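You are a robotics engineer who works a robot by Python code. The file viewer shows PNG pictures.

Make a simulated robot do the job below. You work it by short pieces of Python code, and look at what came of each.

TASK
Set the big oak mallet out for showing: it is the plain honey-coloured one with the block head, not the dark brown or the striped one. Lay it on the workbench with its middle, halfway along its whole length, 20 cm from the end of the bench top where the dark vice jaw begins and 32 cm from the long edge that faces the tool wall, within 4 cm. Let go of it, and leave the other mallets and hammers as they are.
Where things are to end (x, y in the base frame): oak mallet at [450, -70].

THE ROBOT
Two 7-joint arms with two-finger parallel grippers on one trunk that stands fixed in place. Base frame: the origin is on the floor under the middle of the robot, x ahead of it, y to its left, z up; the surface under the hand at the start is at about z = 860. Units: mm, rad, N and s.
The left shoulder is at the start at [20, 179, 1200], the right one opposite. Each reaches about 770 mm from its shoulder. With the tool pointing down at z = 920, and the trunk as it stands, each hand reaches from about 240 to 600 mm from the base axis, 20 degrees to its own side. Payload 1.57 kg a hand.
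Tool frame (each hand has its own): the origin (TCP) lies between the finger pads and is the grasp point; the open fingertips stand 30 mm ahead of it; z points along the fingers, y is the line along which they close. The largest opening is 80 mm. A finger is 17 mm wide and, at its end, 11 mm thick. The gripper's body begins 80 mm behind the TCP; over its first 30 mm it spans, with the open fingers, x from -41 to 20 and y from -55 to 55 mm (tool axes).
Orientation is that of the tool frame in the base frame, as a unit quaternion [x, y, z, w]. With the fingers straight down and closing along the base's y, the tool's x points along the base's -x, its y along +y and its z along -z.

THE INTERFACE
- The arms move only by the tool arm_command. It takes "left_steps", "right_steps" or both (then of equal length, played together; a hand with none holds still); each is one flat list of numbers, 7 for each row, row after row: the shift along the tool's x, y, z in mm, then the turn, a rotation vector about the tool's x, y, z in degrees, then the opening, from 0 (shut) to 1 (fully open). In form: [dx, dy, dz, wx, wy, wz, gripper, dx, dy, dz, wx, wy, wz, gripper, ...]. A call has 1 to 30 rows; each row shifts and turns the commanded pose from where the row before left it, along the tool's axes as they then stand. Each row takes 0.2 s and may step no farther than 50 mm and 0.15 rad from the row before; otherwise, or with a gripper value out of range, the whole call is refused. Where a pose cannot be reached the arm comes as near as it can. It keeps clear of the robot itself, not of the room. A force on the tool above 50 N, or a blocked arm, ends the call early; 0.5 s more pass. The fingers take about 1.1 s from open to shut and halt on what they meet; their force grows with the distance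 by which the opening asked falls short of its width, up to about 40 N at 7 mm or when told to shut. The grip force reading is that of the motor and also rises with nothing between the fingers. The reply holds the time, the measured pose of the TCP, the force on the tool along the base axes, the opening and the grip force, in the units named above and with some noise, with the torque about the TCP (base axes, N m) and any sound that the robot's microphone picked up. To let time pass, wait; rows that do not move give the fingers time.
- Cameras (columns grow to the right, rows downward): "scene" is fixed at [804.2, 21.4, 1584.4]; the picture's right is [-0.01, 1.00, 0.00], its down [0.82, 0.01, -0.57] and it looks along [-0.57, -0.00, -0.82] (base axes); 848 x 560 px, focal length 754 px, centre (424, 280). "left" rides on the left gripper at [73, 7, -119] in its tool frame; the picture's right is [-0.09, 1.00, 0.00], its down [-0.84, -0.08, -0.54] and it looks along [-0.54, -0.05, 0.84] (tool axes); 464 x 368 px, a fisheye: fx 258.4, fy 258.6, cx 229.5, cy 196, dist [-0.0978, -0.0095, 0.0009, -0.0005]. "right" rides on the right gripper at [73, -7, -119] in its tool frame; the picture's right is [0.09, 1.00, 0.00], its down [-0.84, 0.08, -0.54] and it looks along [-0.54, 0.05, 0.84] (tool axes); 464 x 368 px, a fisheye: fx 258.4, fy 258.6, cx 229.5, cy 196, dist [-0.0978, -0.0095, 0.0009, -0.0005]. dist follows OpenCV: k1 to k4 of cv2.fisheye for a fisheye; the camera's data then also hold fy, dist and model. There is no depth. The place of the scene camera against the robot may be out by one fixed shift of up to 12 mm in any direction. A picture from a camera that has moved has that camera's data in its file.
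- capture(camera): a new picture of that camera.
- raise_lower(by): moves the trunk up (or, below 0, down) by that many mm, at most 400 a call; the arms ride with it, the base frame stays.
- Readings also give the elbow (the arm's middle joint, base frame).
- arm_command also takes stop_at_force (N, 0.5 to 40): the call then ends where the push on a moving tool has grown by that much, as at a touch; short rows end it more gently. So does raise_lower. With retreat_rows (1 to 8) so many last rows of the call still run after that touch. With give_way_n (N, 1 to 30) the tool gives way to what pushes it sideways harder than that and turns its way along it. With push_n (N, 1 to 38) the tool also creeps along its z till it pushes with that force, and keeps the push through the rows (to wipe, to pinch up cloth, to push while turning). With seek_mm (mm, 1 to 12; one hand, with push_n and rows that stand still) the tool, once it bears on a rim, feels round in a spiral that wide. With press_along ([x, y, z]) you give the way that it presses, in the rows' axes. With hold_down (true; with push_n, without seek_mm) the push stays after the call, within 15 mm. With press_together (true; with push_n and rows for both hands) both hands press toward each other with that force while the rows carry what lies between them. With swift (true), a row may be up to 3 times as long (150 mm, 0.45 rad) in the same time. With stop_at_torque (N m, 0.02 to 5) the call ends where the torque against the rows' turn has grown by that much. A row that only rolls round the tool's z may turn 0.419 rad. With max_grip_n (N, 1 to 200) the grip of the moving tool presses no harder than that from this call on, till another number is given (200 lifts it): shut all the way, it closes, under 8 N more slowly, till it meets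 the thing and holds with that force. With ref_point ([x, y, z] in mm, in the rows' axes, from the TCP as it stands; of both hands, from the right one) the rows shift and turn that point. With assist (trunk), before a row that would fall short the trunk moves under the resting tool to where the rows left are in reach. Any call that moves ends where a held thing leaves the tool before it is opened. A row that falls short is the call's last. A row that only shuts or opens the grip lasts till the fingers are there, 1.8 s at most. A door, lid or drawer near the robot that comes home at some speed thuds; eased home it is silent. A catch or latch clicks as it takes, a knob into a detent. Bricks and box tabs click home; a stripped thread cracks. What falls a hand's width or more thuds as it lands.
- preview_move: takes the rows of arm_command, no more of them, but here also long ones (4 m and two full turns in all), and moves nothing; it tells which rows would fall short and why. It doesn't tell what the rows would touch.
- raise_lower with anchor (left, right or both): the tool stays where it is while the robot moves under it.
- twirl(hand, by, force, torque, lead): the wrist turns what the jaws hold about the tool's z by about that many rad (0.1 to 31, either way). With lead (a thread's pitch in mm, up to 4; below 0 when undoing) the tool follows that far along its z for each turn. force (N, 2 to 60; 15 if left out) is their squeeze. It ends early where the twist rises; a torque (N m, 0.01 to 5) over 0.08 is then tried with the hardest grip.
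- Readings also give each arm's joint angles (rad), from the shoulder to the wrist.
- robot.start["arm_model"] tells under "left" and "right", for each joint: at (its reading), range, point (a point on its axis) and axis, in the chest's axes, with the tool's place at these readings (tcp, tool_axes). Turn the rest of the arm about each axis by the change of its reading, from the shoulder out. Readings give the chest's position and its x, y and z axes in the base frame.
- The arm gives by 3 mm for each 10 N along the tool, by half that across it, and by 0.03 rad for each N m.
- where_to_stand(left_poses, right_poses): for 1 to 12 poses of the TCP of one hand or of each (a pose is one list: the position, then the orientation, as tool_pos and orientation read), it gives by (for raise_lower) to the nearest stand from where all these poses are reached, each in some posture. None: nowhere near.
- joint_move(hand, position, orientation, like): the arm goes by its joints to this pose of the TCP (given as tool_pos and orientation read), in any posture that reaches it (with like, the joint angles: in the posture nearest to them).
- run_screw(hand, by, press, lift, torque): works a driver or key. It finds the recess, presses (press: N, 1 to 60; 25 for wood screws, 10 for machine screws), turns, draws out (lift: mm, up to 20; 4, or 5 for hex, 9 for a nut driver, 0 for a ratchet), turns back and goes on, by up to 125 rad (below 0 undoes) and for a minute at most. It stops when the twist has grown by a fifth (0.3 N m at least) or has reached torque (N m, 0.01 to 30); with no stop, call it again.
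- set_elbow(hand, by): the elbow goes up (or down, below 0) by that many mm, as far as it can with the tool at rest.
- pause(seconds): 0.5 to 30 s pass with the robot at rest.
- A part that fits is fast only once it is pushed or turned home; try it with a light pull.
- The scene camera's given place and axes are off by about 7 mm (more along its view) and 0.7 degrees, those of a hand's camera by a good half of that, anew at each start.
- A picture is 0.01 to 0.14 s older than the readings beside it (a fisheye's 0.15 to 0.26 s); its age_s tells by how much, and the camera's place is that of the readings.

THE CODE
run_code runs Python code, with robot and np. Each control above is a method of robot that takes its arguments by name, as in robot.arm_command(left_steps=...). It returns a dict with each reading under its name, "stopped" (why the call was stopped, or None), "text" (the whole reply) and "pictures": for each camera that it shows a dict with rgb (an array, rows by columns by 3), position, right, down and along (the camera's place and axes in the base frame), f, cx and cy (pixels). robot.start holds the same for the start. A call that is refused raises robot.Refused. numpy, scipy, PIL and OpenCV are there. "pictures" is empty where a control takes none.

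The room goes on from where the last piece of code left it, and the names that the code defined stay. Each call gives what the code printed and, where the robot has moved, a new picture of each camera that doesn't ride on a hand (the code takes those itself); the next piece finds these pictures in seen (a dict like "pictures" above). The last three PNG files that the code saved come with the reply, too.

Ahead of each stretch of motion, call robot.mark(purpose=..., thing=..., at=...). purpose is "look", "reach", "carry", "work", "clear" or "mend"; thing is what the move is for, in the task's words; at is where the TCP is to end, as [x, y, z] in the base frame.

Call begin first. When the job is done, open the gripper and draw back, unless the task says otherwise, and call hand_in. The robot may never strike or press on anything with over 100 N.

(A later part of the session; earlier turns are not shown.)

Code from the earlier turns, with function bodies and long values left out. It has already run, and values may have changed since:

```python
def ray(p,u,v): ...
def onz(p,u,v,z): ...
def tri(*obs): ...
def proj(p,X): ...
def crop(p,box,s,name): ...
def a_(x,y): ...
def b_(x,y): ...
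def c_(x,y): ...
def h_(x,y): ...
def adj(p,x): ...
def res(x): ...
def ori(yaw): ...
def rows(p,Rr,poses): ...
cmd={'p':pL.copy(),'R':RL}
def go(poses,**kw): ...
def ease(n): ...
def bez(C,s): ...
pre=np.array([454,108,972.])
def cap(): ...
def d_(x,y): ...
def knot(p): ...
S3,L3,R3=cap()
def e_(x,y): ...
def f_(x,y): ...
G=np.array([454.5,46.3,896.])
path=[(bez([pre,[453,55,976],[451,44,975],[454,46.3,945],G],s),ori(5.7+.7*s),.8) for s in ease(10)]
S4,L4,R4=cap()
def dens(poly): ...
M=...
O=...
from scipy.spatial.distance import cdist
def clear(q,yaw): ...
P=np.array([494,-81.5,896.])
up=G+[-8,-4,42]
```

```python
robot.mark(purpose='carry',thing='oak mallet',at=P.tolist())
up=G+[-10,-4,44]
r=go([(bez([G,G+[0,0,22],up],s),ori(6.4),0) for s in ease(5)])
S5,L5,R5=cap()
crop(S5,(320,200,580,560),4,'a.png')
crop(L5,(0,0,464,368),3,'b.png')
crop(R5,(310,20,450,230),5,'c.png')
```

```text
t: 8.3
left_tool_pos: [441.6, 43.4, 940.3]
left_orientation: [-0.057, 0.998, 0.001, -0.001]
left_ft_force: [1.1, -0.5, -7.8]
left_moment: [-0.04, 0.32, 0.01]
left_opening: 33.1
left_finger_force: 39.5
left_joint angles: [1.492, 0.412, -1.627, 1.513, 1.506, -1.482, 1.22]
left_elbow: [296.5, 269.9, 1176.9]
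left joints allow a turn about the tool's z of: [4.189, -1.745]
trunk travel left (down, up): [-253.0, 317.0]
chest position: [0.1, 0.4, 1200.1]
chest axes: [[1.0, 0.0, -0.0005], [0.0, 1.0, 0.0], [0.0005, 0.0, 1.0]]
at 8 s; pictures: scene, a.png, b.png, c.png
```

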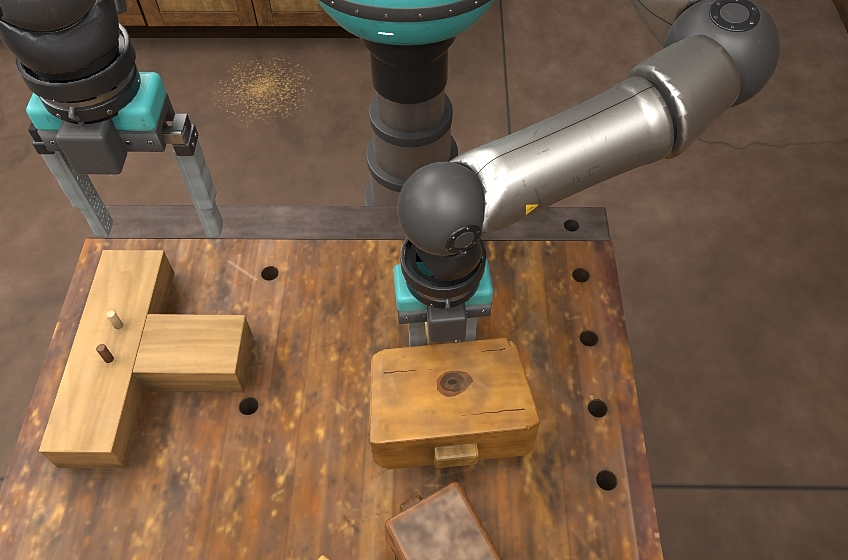

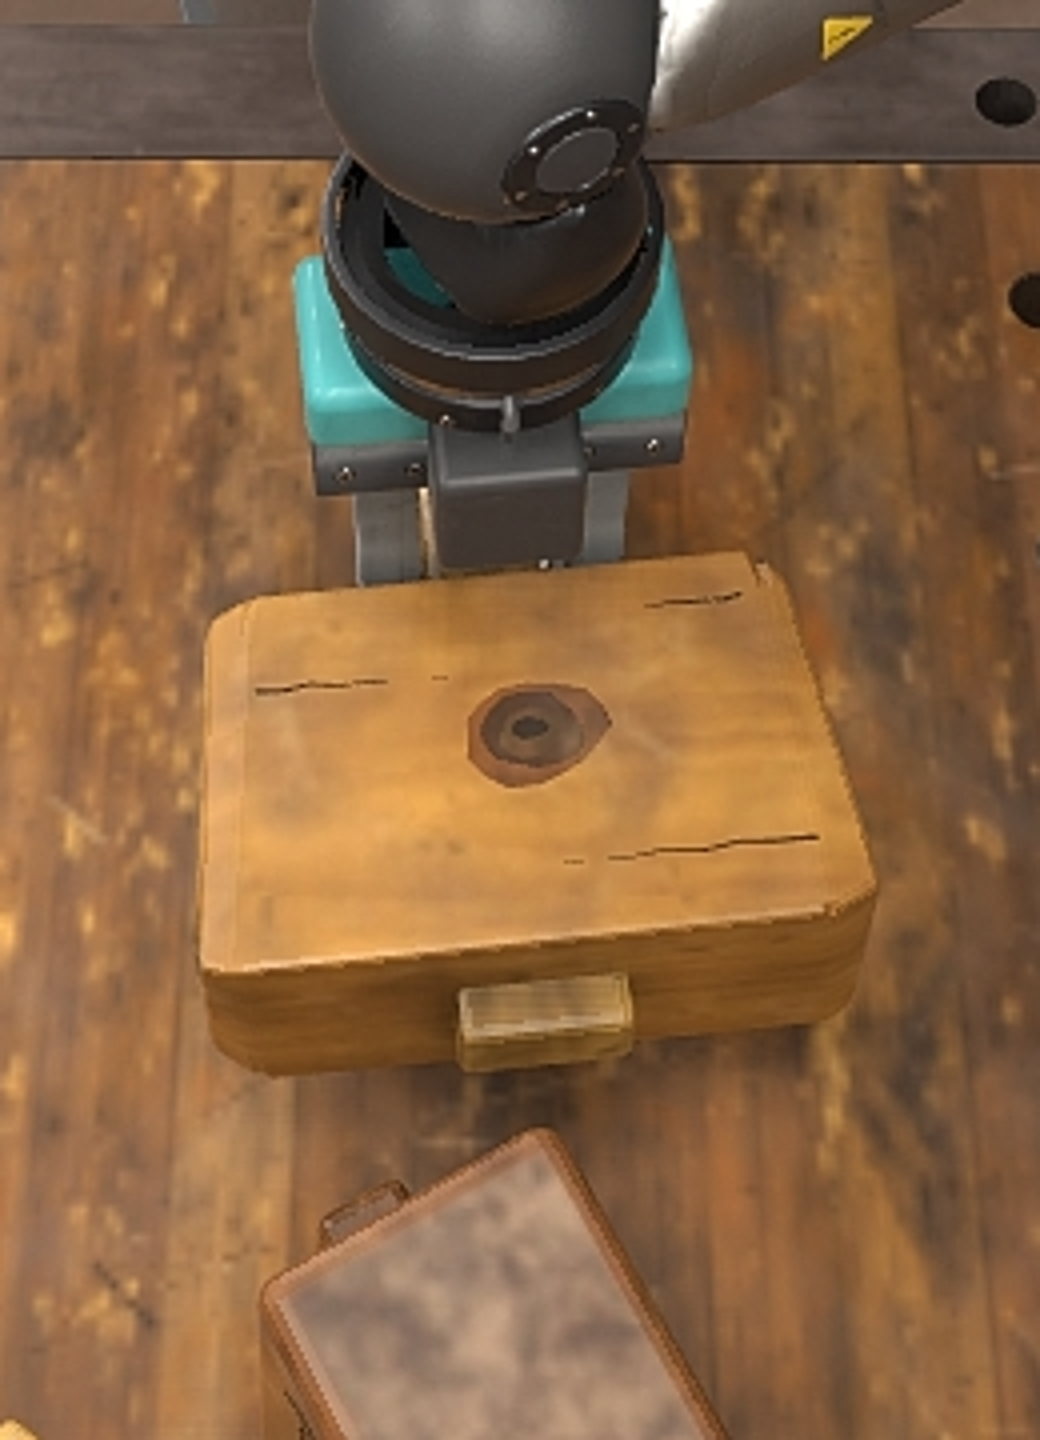

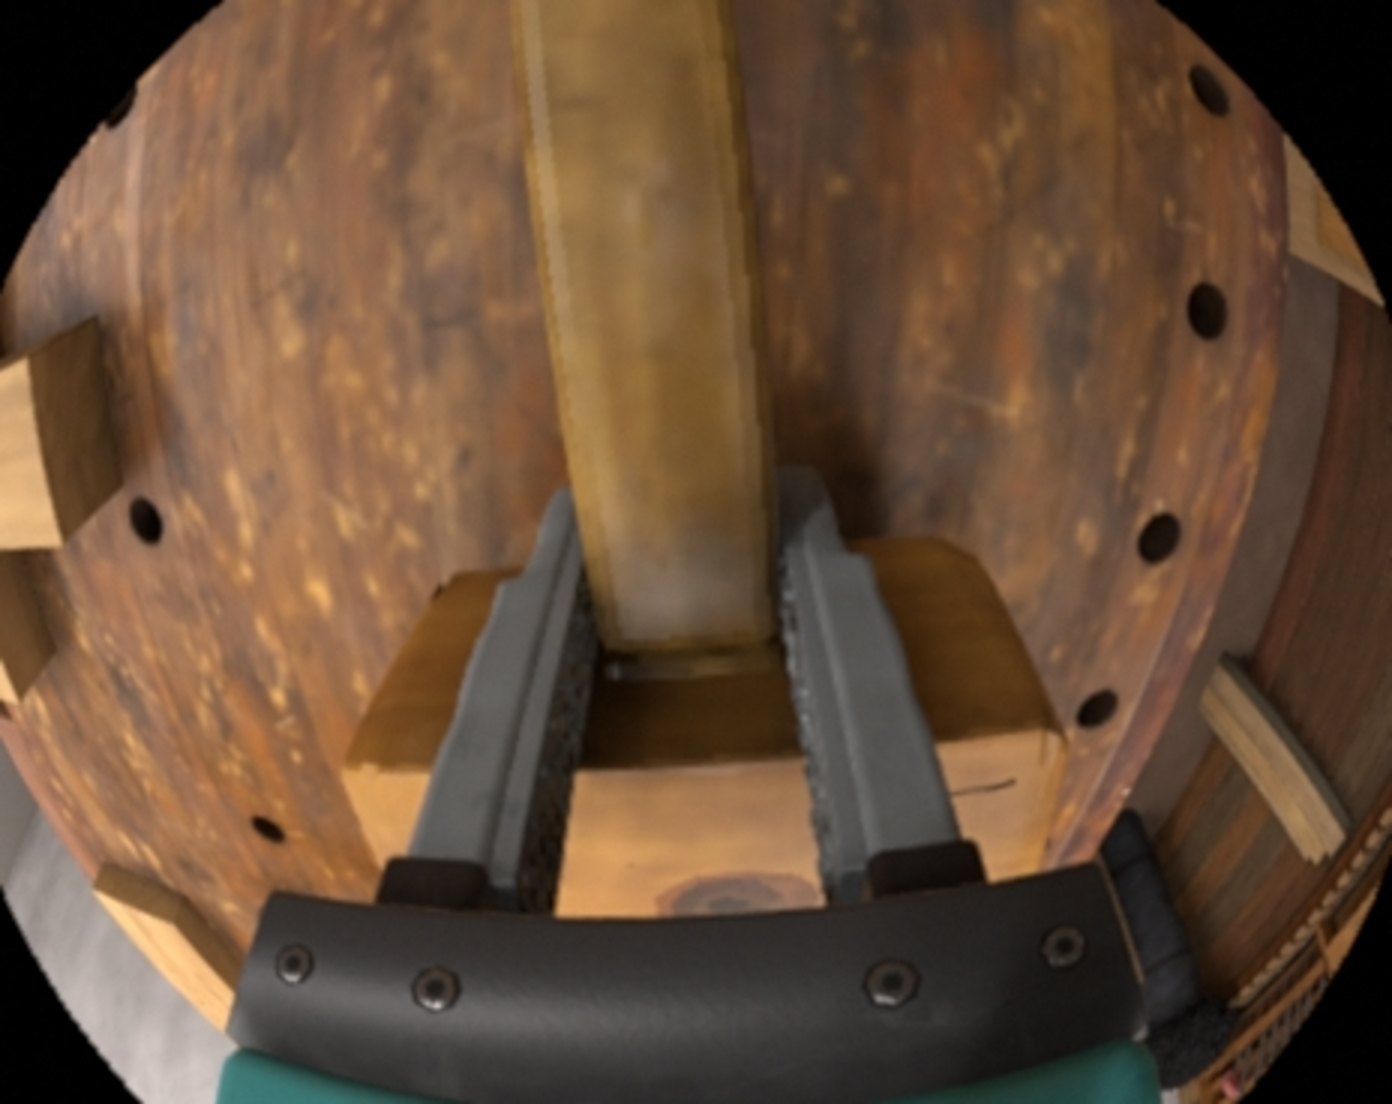

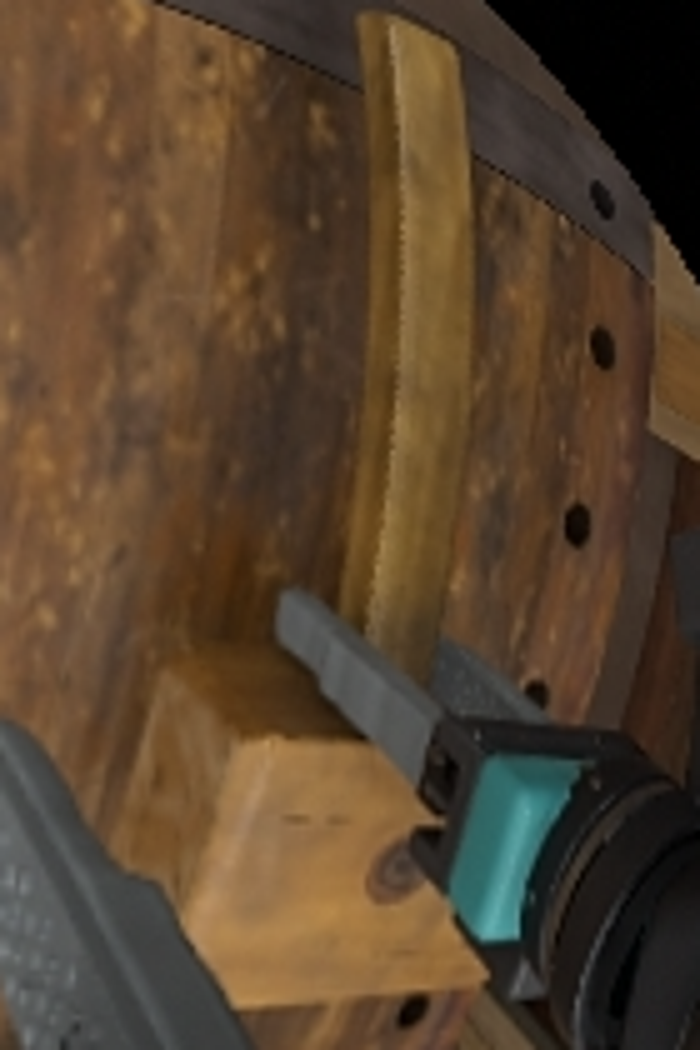

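```python
path=[]
for s in ease(13):
    q=bez([up,[434,-10,955],[448,-78,955],P+[-3,0,42],P+[0,0,12]],s);yaw=6.4-21.4*min(1,s/.7)
    path.append((q,ori(yaw),0));print(q.round(0),round(yaw,1),clear(q,yaw))
pv=robot.preview_move(left_steps=rows(cmd['p'],cmd['R'],path+[(P-[0,0,4],ori(-15),0)]))['text'];print(pv)
if 'every row is in reach' in pv:
    r=go(path)
    S6,L6,R6=cap()
    crop(S6,(230,200,490,560),4,'a.png')
    crop(L6,(0,0,464,368),3,'b.png')
    crop(R6,(0,0,464,368),3,'c.png')
```

```text
[444.  39. 941.] 5.9 {'dark': 27, 'striped': 104, 'T': 138}
[442.  29. 943.] 4.5 {'dark': 28, 'striped': 104, 'T': 127}
[442.  13. 946.] 2.3 {'dark': 30, 'striped': 107, 'T': 111}
[443.  -6. 949.] -0.5 {'dark': 31, 'striped': 100, 'T': 90}
[446. -27. 950.] -3.7 {'dark': 32, 'striped': 95, 'T': 69}
[453. -46. 948.] -7.1 {'dark': 22, 'striped': 85, 'T': 49}
[463. -62. 945.] -10.6 {'dark': 22, 'striped': 77, 'T': 35}
[473. -72. 939.] -14.1 {'dark': 33, 'striped': 68, 'T': 28}
[482. -78. 931.] -15.0 {'dark': 39, 'striped': 56, 'T': 30}
[489. -81. 923.] -15.0 {'dark': 39, 'striped': 49, 'T': 34}
[492. -81. 915.] -15.0 {'dark': 38, 'striped': 46, 'T': 37}
[494. -81. 910.] -15.0 {'dark': 38, 'striped': 44, 'T': 38}
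[494. -82. 908.] -15.0 {'dark': 38, 'striped': 44, 'T': 38}
every row is in reach
t: 11.5
left_tool_pos: [494.2, -82.2, 908.3]
left_orientation: [0.129, 0.992, 0.001, 0.001]
left_ft_force: [0.7, -0.1, -7.7]
left_moment: [0.1, 0.32, 0.0]
left_opening: 33.1
left_finger_force: 39.7
left_joint angles: [1.412, -0.168, -1.604, 0.693, 1.473, -1.445, 0.611]
left_elbow: [297.0, 102.4, 1154.8]
left joints allow a turn about the tool's z of: [3.491, -2.443]
trunk travel left (down, up): [-253.0, 317.0]
chest position: [-0.1, -0.4, 1200.6]
chest axes: [[1.0, 0.0, -0.0006], [0.0, 1.0, 0.0001], [0.0006, -0.0001, 1.0]]
at 11 s; pictures: scene, a.png, b.png, c.png
```

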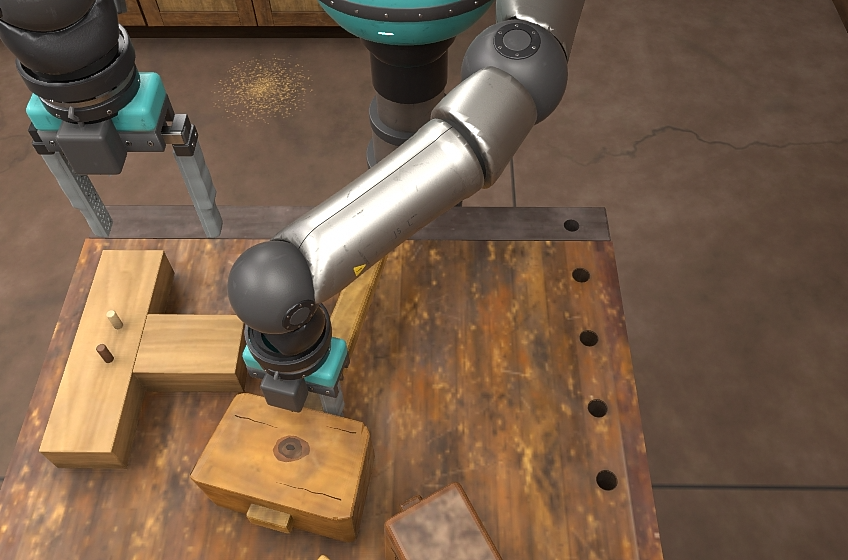

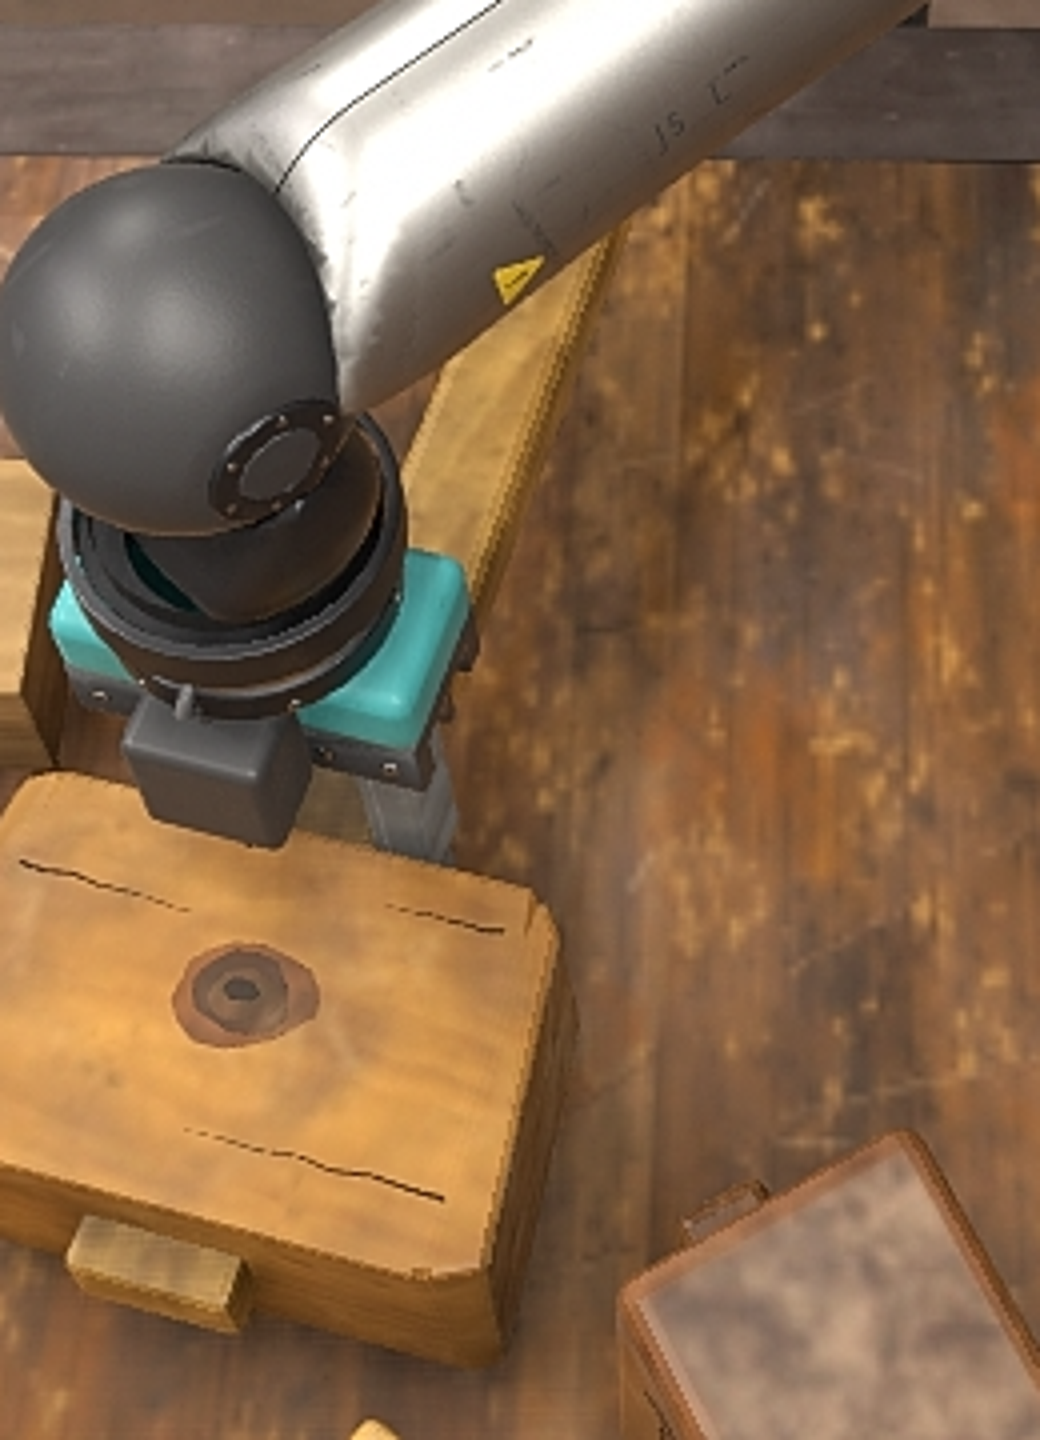

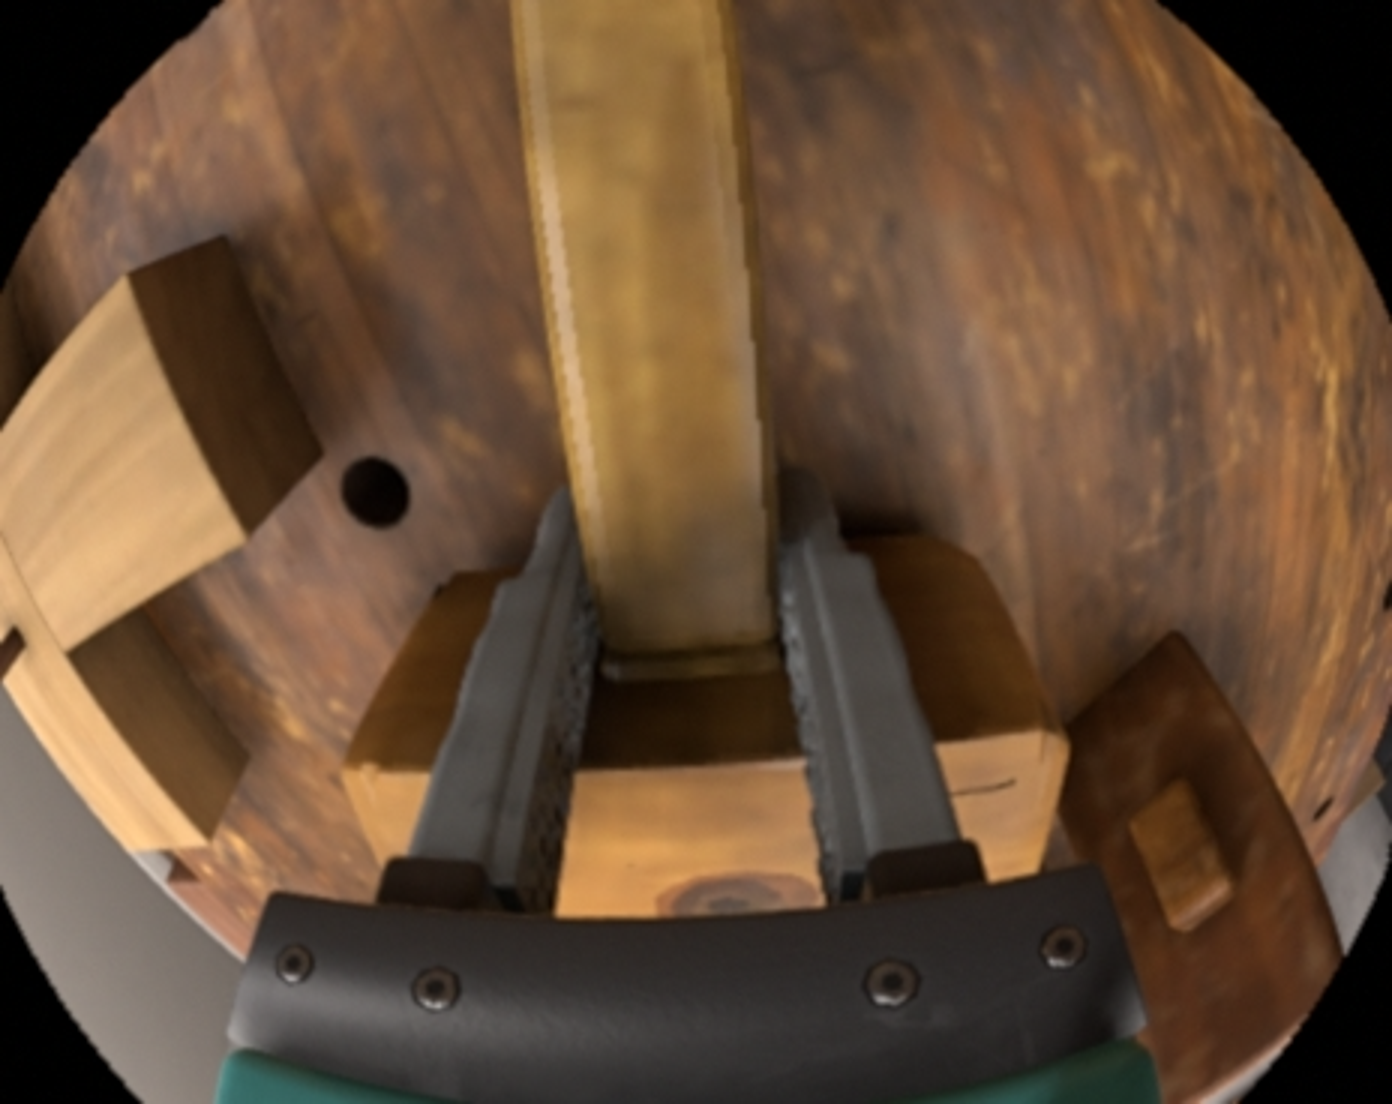

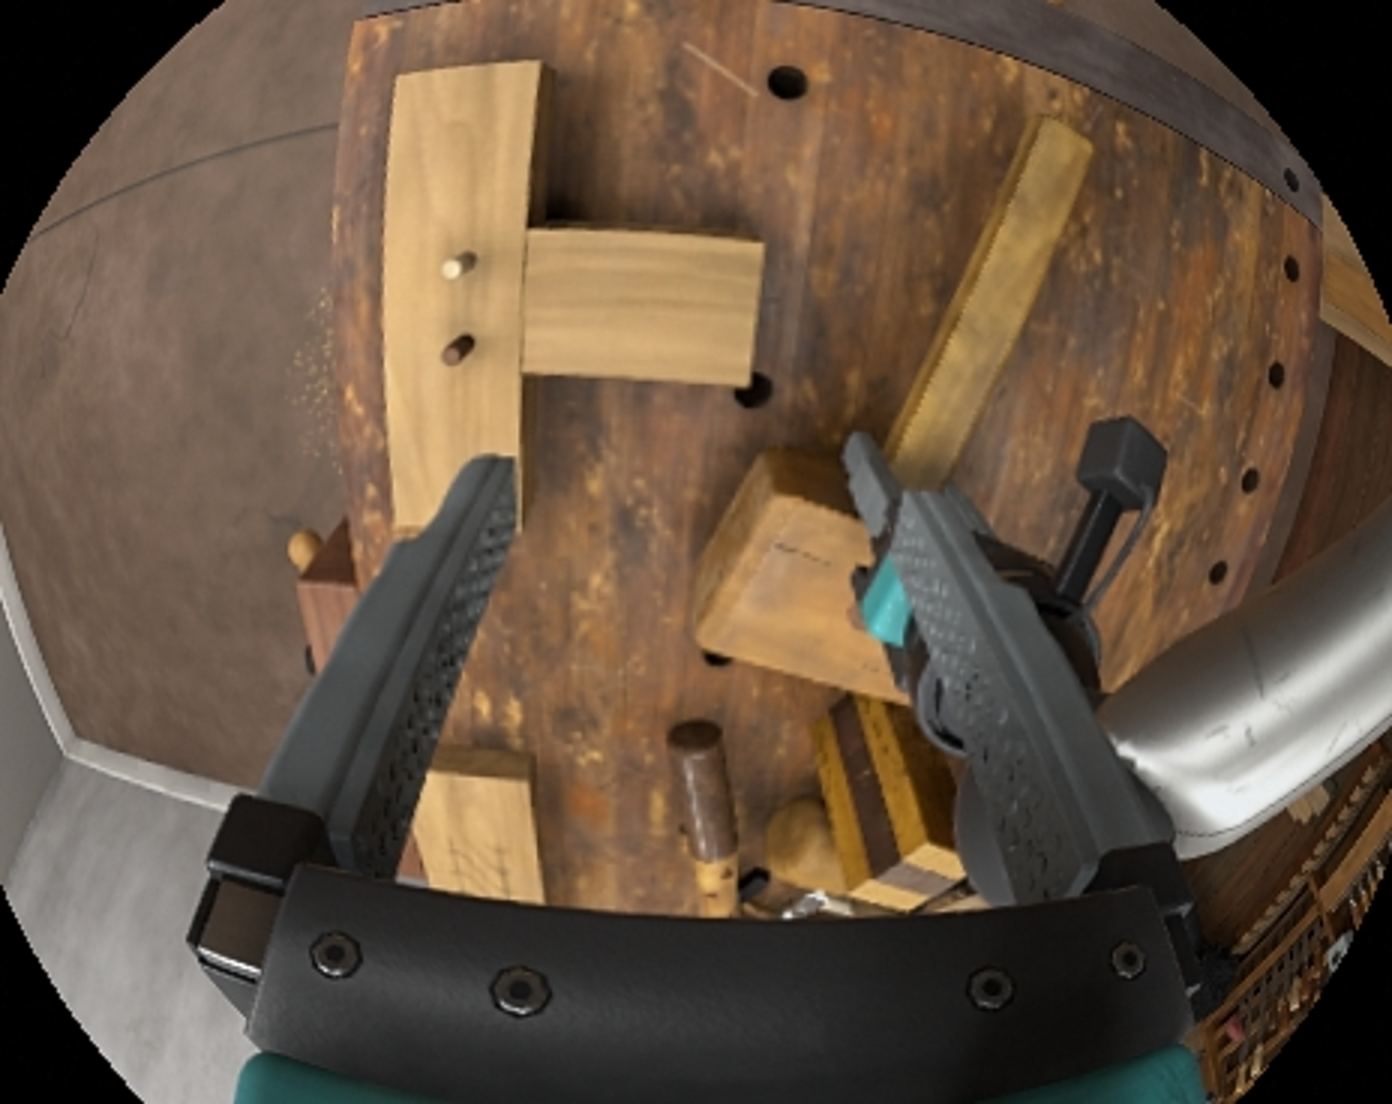

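```python
r=go([(P+[0,0,dz],ori(-15),0) for dz in (8.5,5.5,3,1.5,0,-1,-2)],stop_at_force=7)
```

```text
t: 13.9
left_tool_pos: [494.3, -80.7, 896.0]
left_orientation: [0.128, 0.992, -0.001, 0.002]
left_ft_force: [-0.4, -0.8, -4.1]
left_moment: [-0.05, 0.26, 0.02]
left_opening: 33.1
left_finger_force: 40.2
left_joint angles: [1.389, -0.176, -1.607, 0.665, 1.459, -1.424, 0.597]
left_elbow: [296.8, 99.0, 1146.2]
left joints allow a turn about the tool's z of: [3.491, -2.443]
trunk travel left (down, up): [-253.0, 317.0]
chest position: [-0.3, -0.3, 1200.6]
chest axes: [[1.0, 0.0, -0.0003], [0.0, 1.0, 0.0], [0.0003, 0.0, 1.0]]
at 14 s; pictures: scene
```

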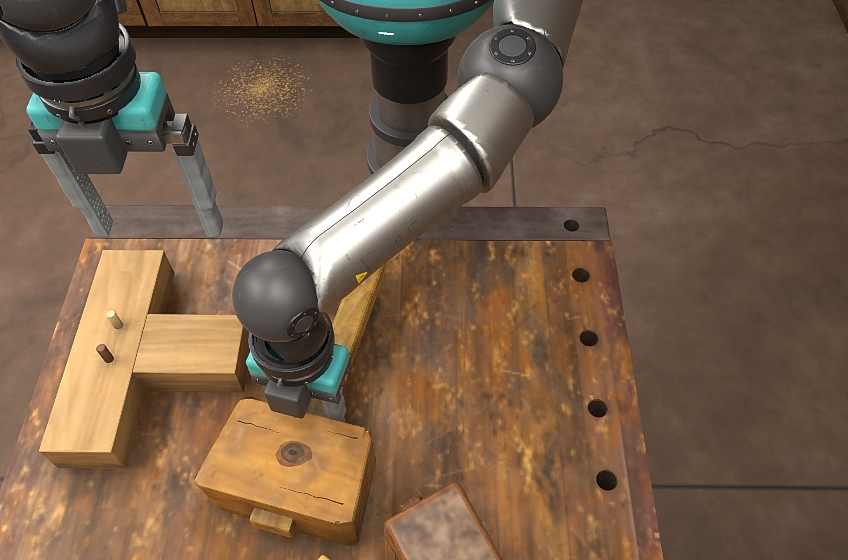

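```python
E=np.array([440,70,1060.])
robot.mark(purpose='clear',thing='oak mallet',at=E.tolist())
p0=cmd['p'].copy()
path=[(p0,ori(-15),.85)]
for s in ease(11):
    q=bez([p0,p0+[-5,1,75],p0+[-10,3,135],[470,-30,1055],E],s)
    k=max(0,(s-.35)/.65)
    path.append((q,ori(-15+15*k),.85+.15*k));print(q.round(0))
r=go(path)
S7,L7,R7=cap()
crop(S7,(170,200,470,560),4,'a.png')
crop(L7,(0,0,464,368),3,'b.png')
crop(R7,(0,0,464,368),3,'c.png')
```

```text
[494. -81. 901.]
[492. -81. 919.]
[490. -80. 945.]
[487. -75. 974.]
[ 483.  -65. 1002.]
[ 476.  -48. 1025.]
[ 468.  -23. 1041.]
[ 459.    7. 1052.]
[ 450.   37. 1057.]
[ 443.   61. 1059.]
[ 440.   70. 1060.]
t: 17.8
left_tool_pos: [440.6, 71.3, 1061.3]
left_orientation: [0.001, 1.0, -0.001, 0.001]
left_ft_force: [0.0, 0.9, -0.2]
left_moment: [0.02, 0.01, 0.02]
left_opening: 78.5
left_finger_force: 0.1
left_joint angles: [1.642, 0.487, -1.435, 1.552, 1.63, -1.737, 1.073]
left_elbow: [289.7, 286.0, 1224.9]
left joints allow a turn about the tool's z of: [4.014, -1.92]
trunk travel left (down, up): [-253.0, 317.0]
chest position: [-0.0, 0.1, 1200.4]
chest axes: [[1.0, 0.0, -0.0001], [0.0, 1.0, 0.0001], [0.0001, -0.0001, 1.0]]
at 18 s; pictures: scene, a.png, b.png, c.png
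```

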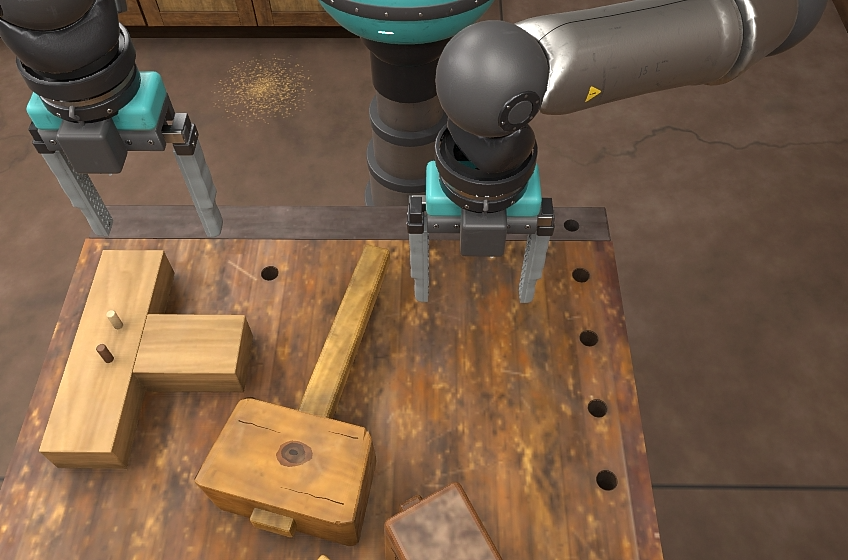

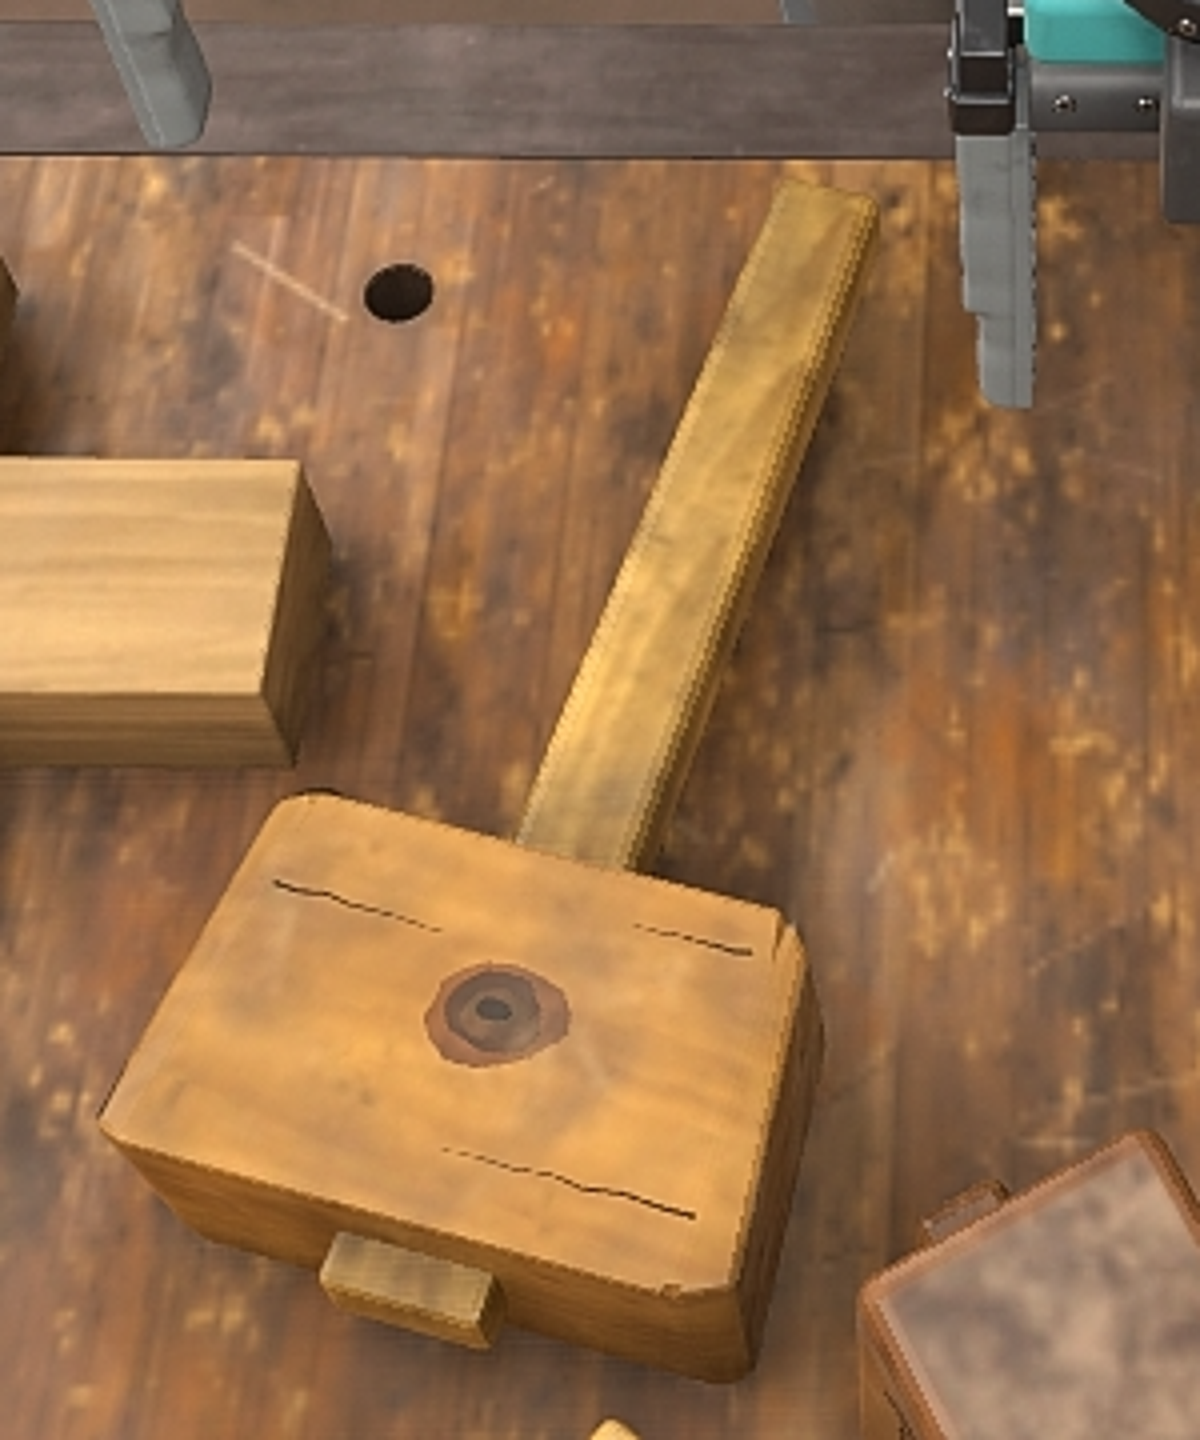

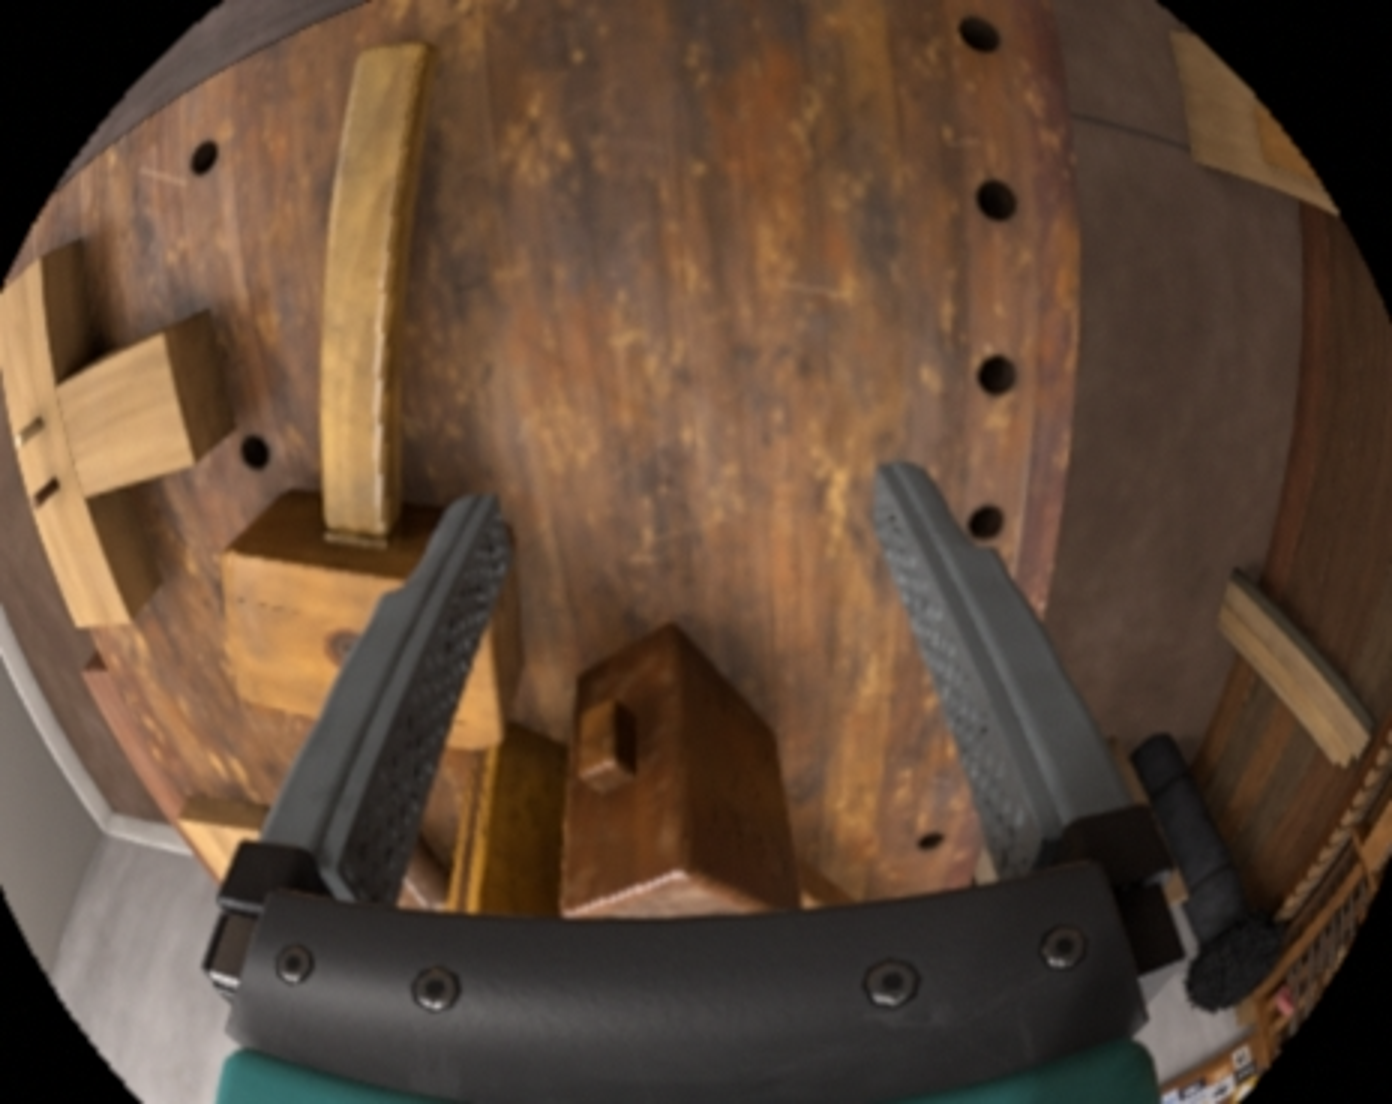

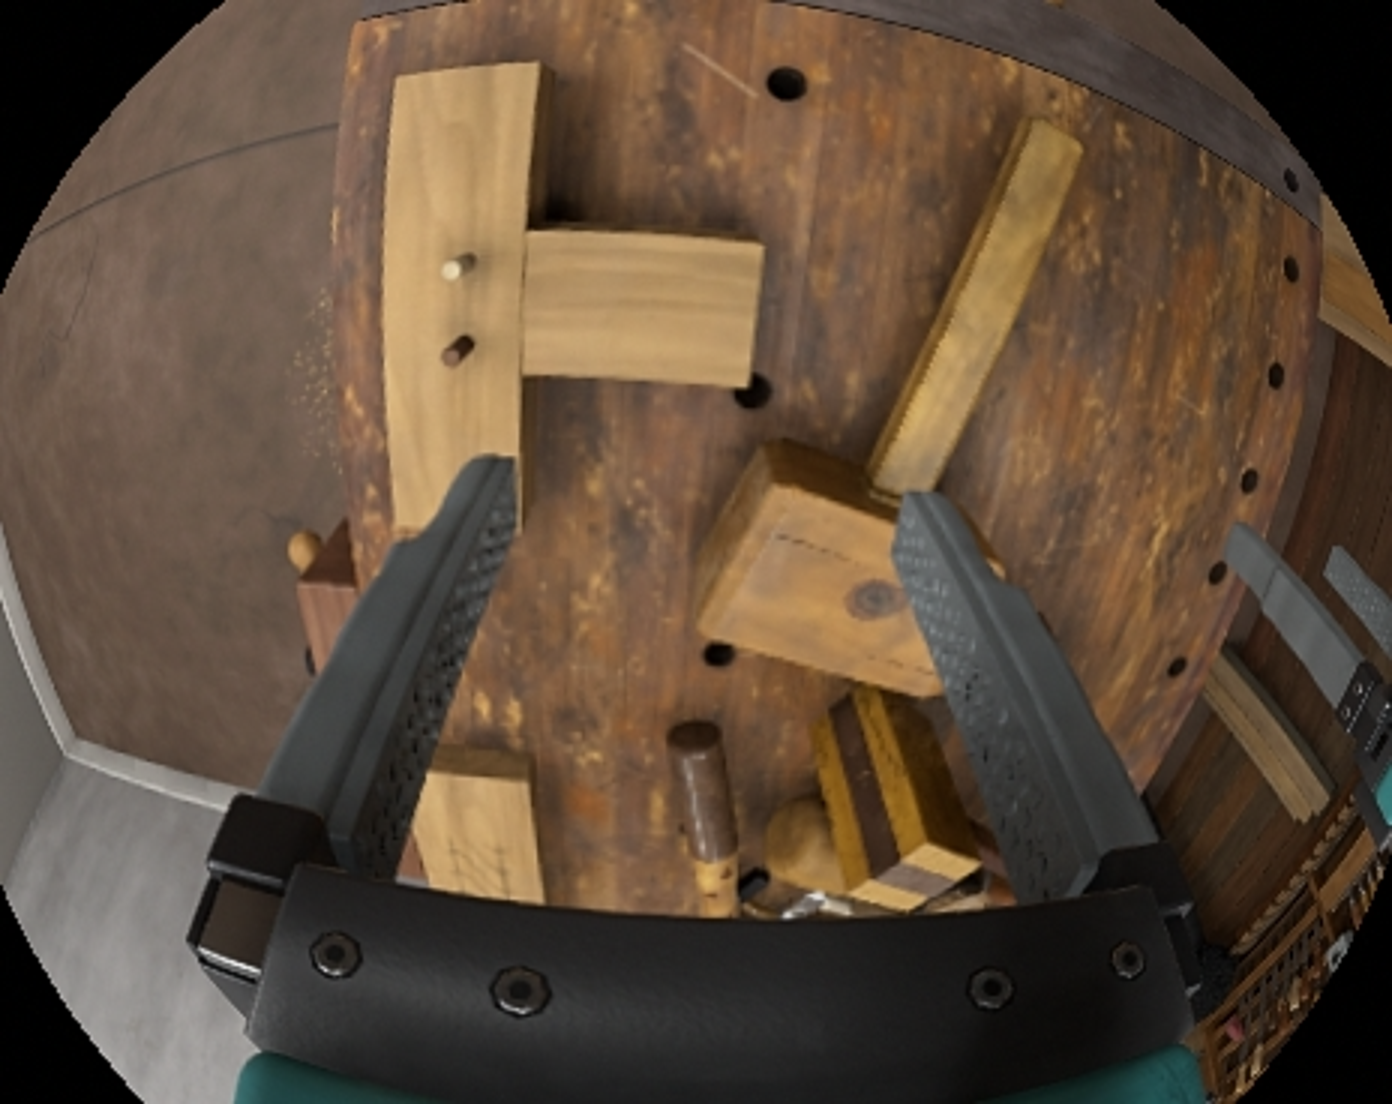

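```python
def g_(x,y): return (170+x/4-.5,200+y/4-.5)
a=onz(S7,*g_(827,187),905);b=onz(S7,*g_(400,1298),906);m=(a+b)/2
print(a.round(1),b.round(1),'length',np.linalg.norm(a-b).round(1),'middle',m.round(1),'from vice end',round(m[0]-249.6),'from long edge',round(249.6-m[1]))
```

```text
[293.7 -28.8 905. ] [ 605.9 -109.7  906. ] length 322.5 middle [449.8 -69.3 905.5] from vice end 200 from long edge 319
at 18 s; pictures: none, as the robot has not moved
```

Request:
hand_in()

```text
Handed in.
```

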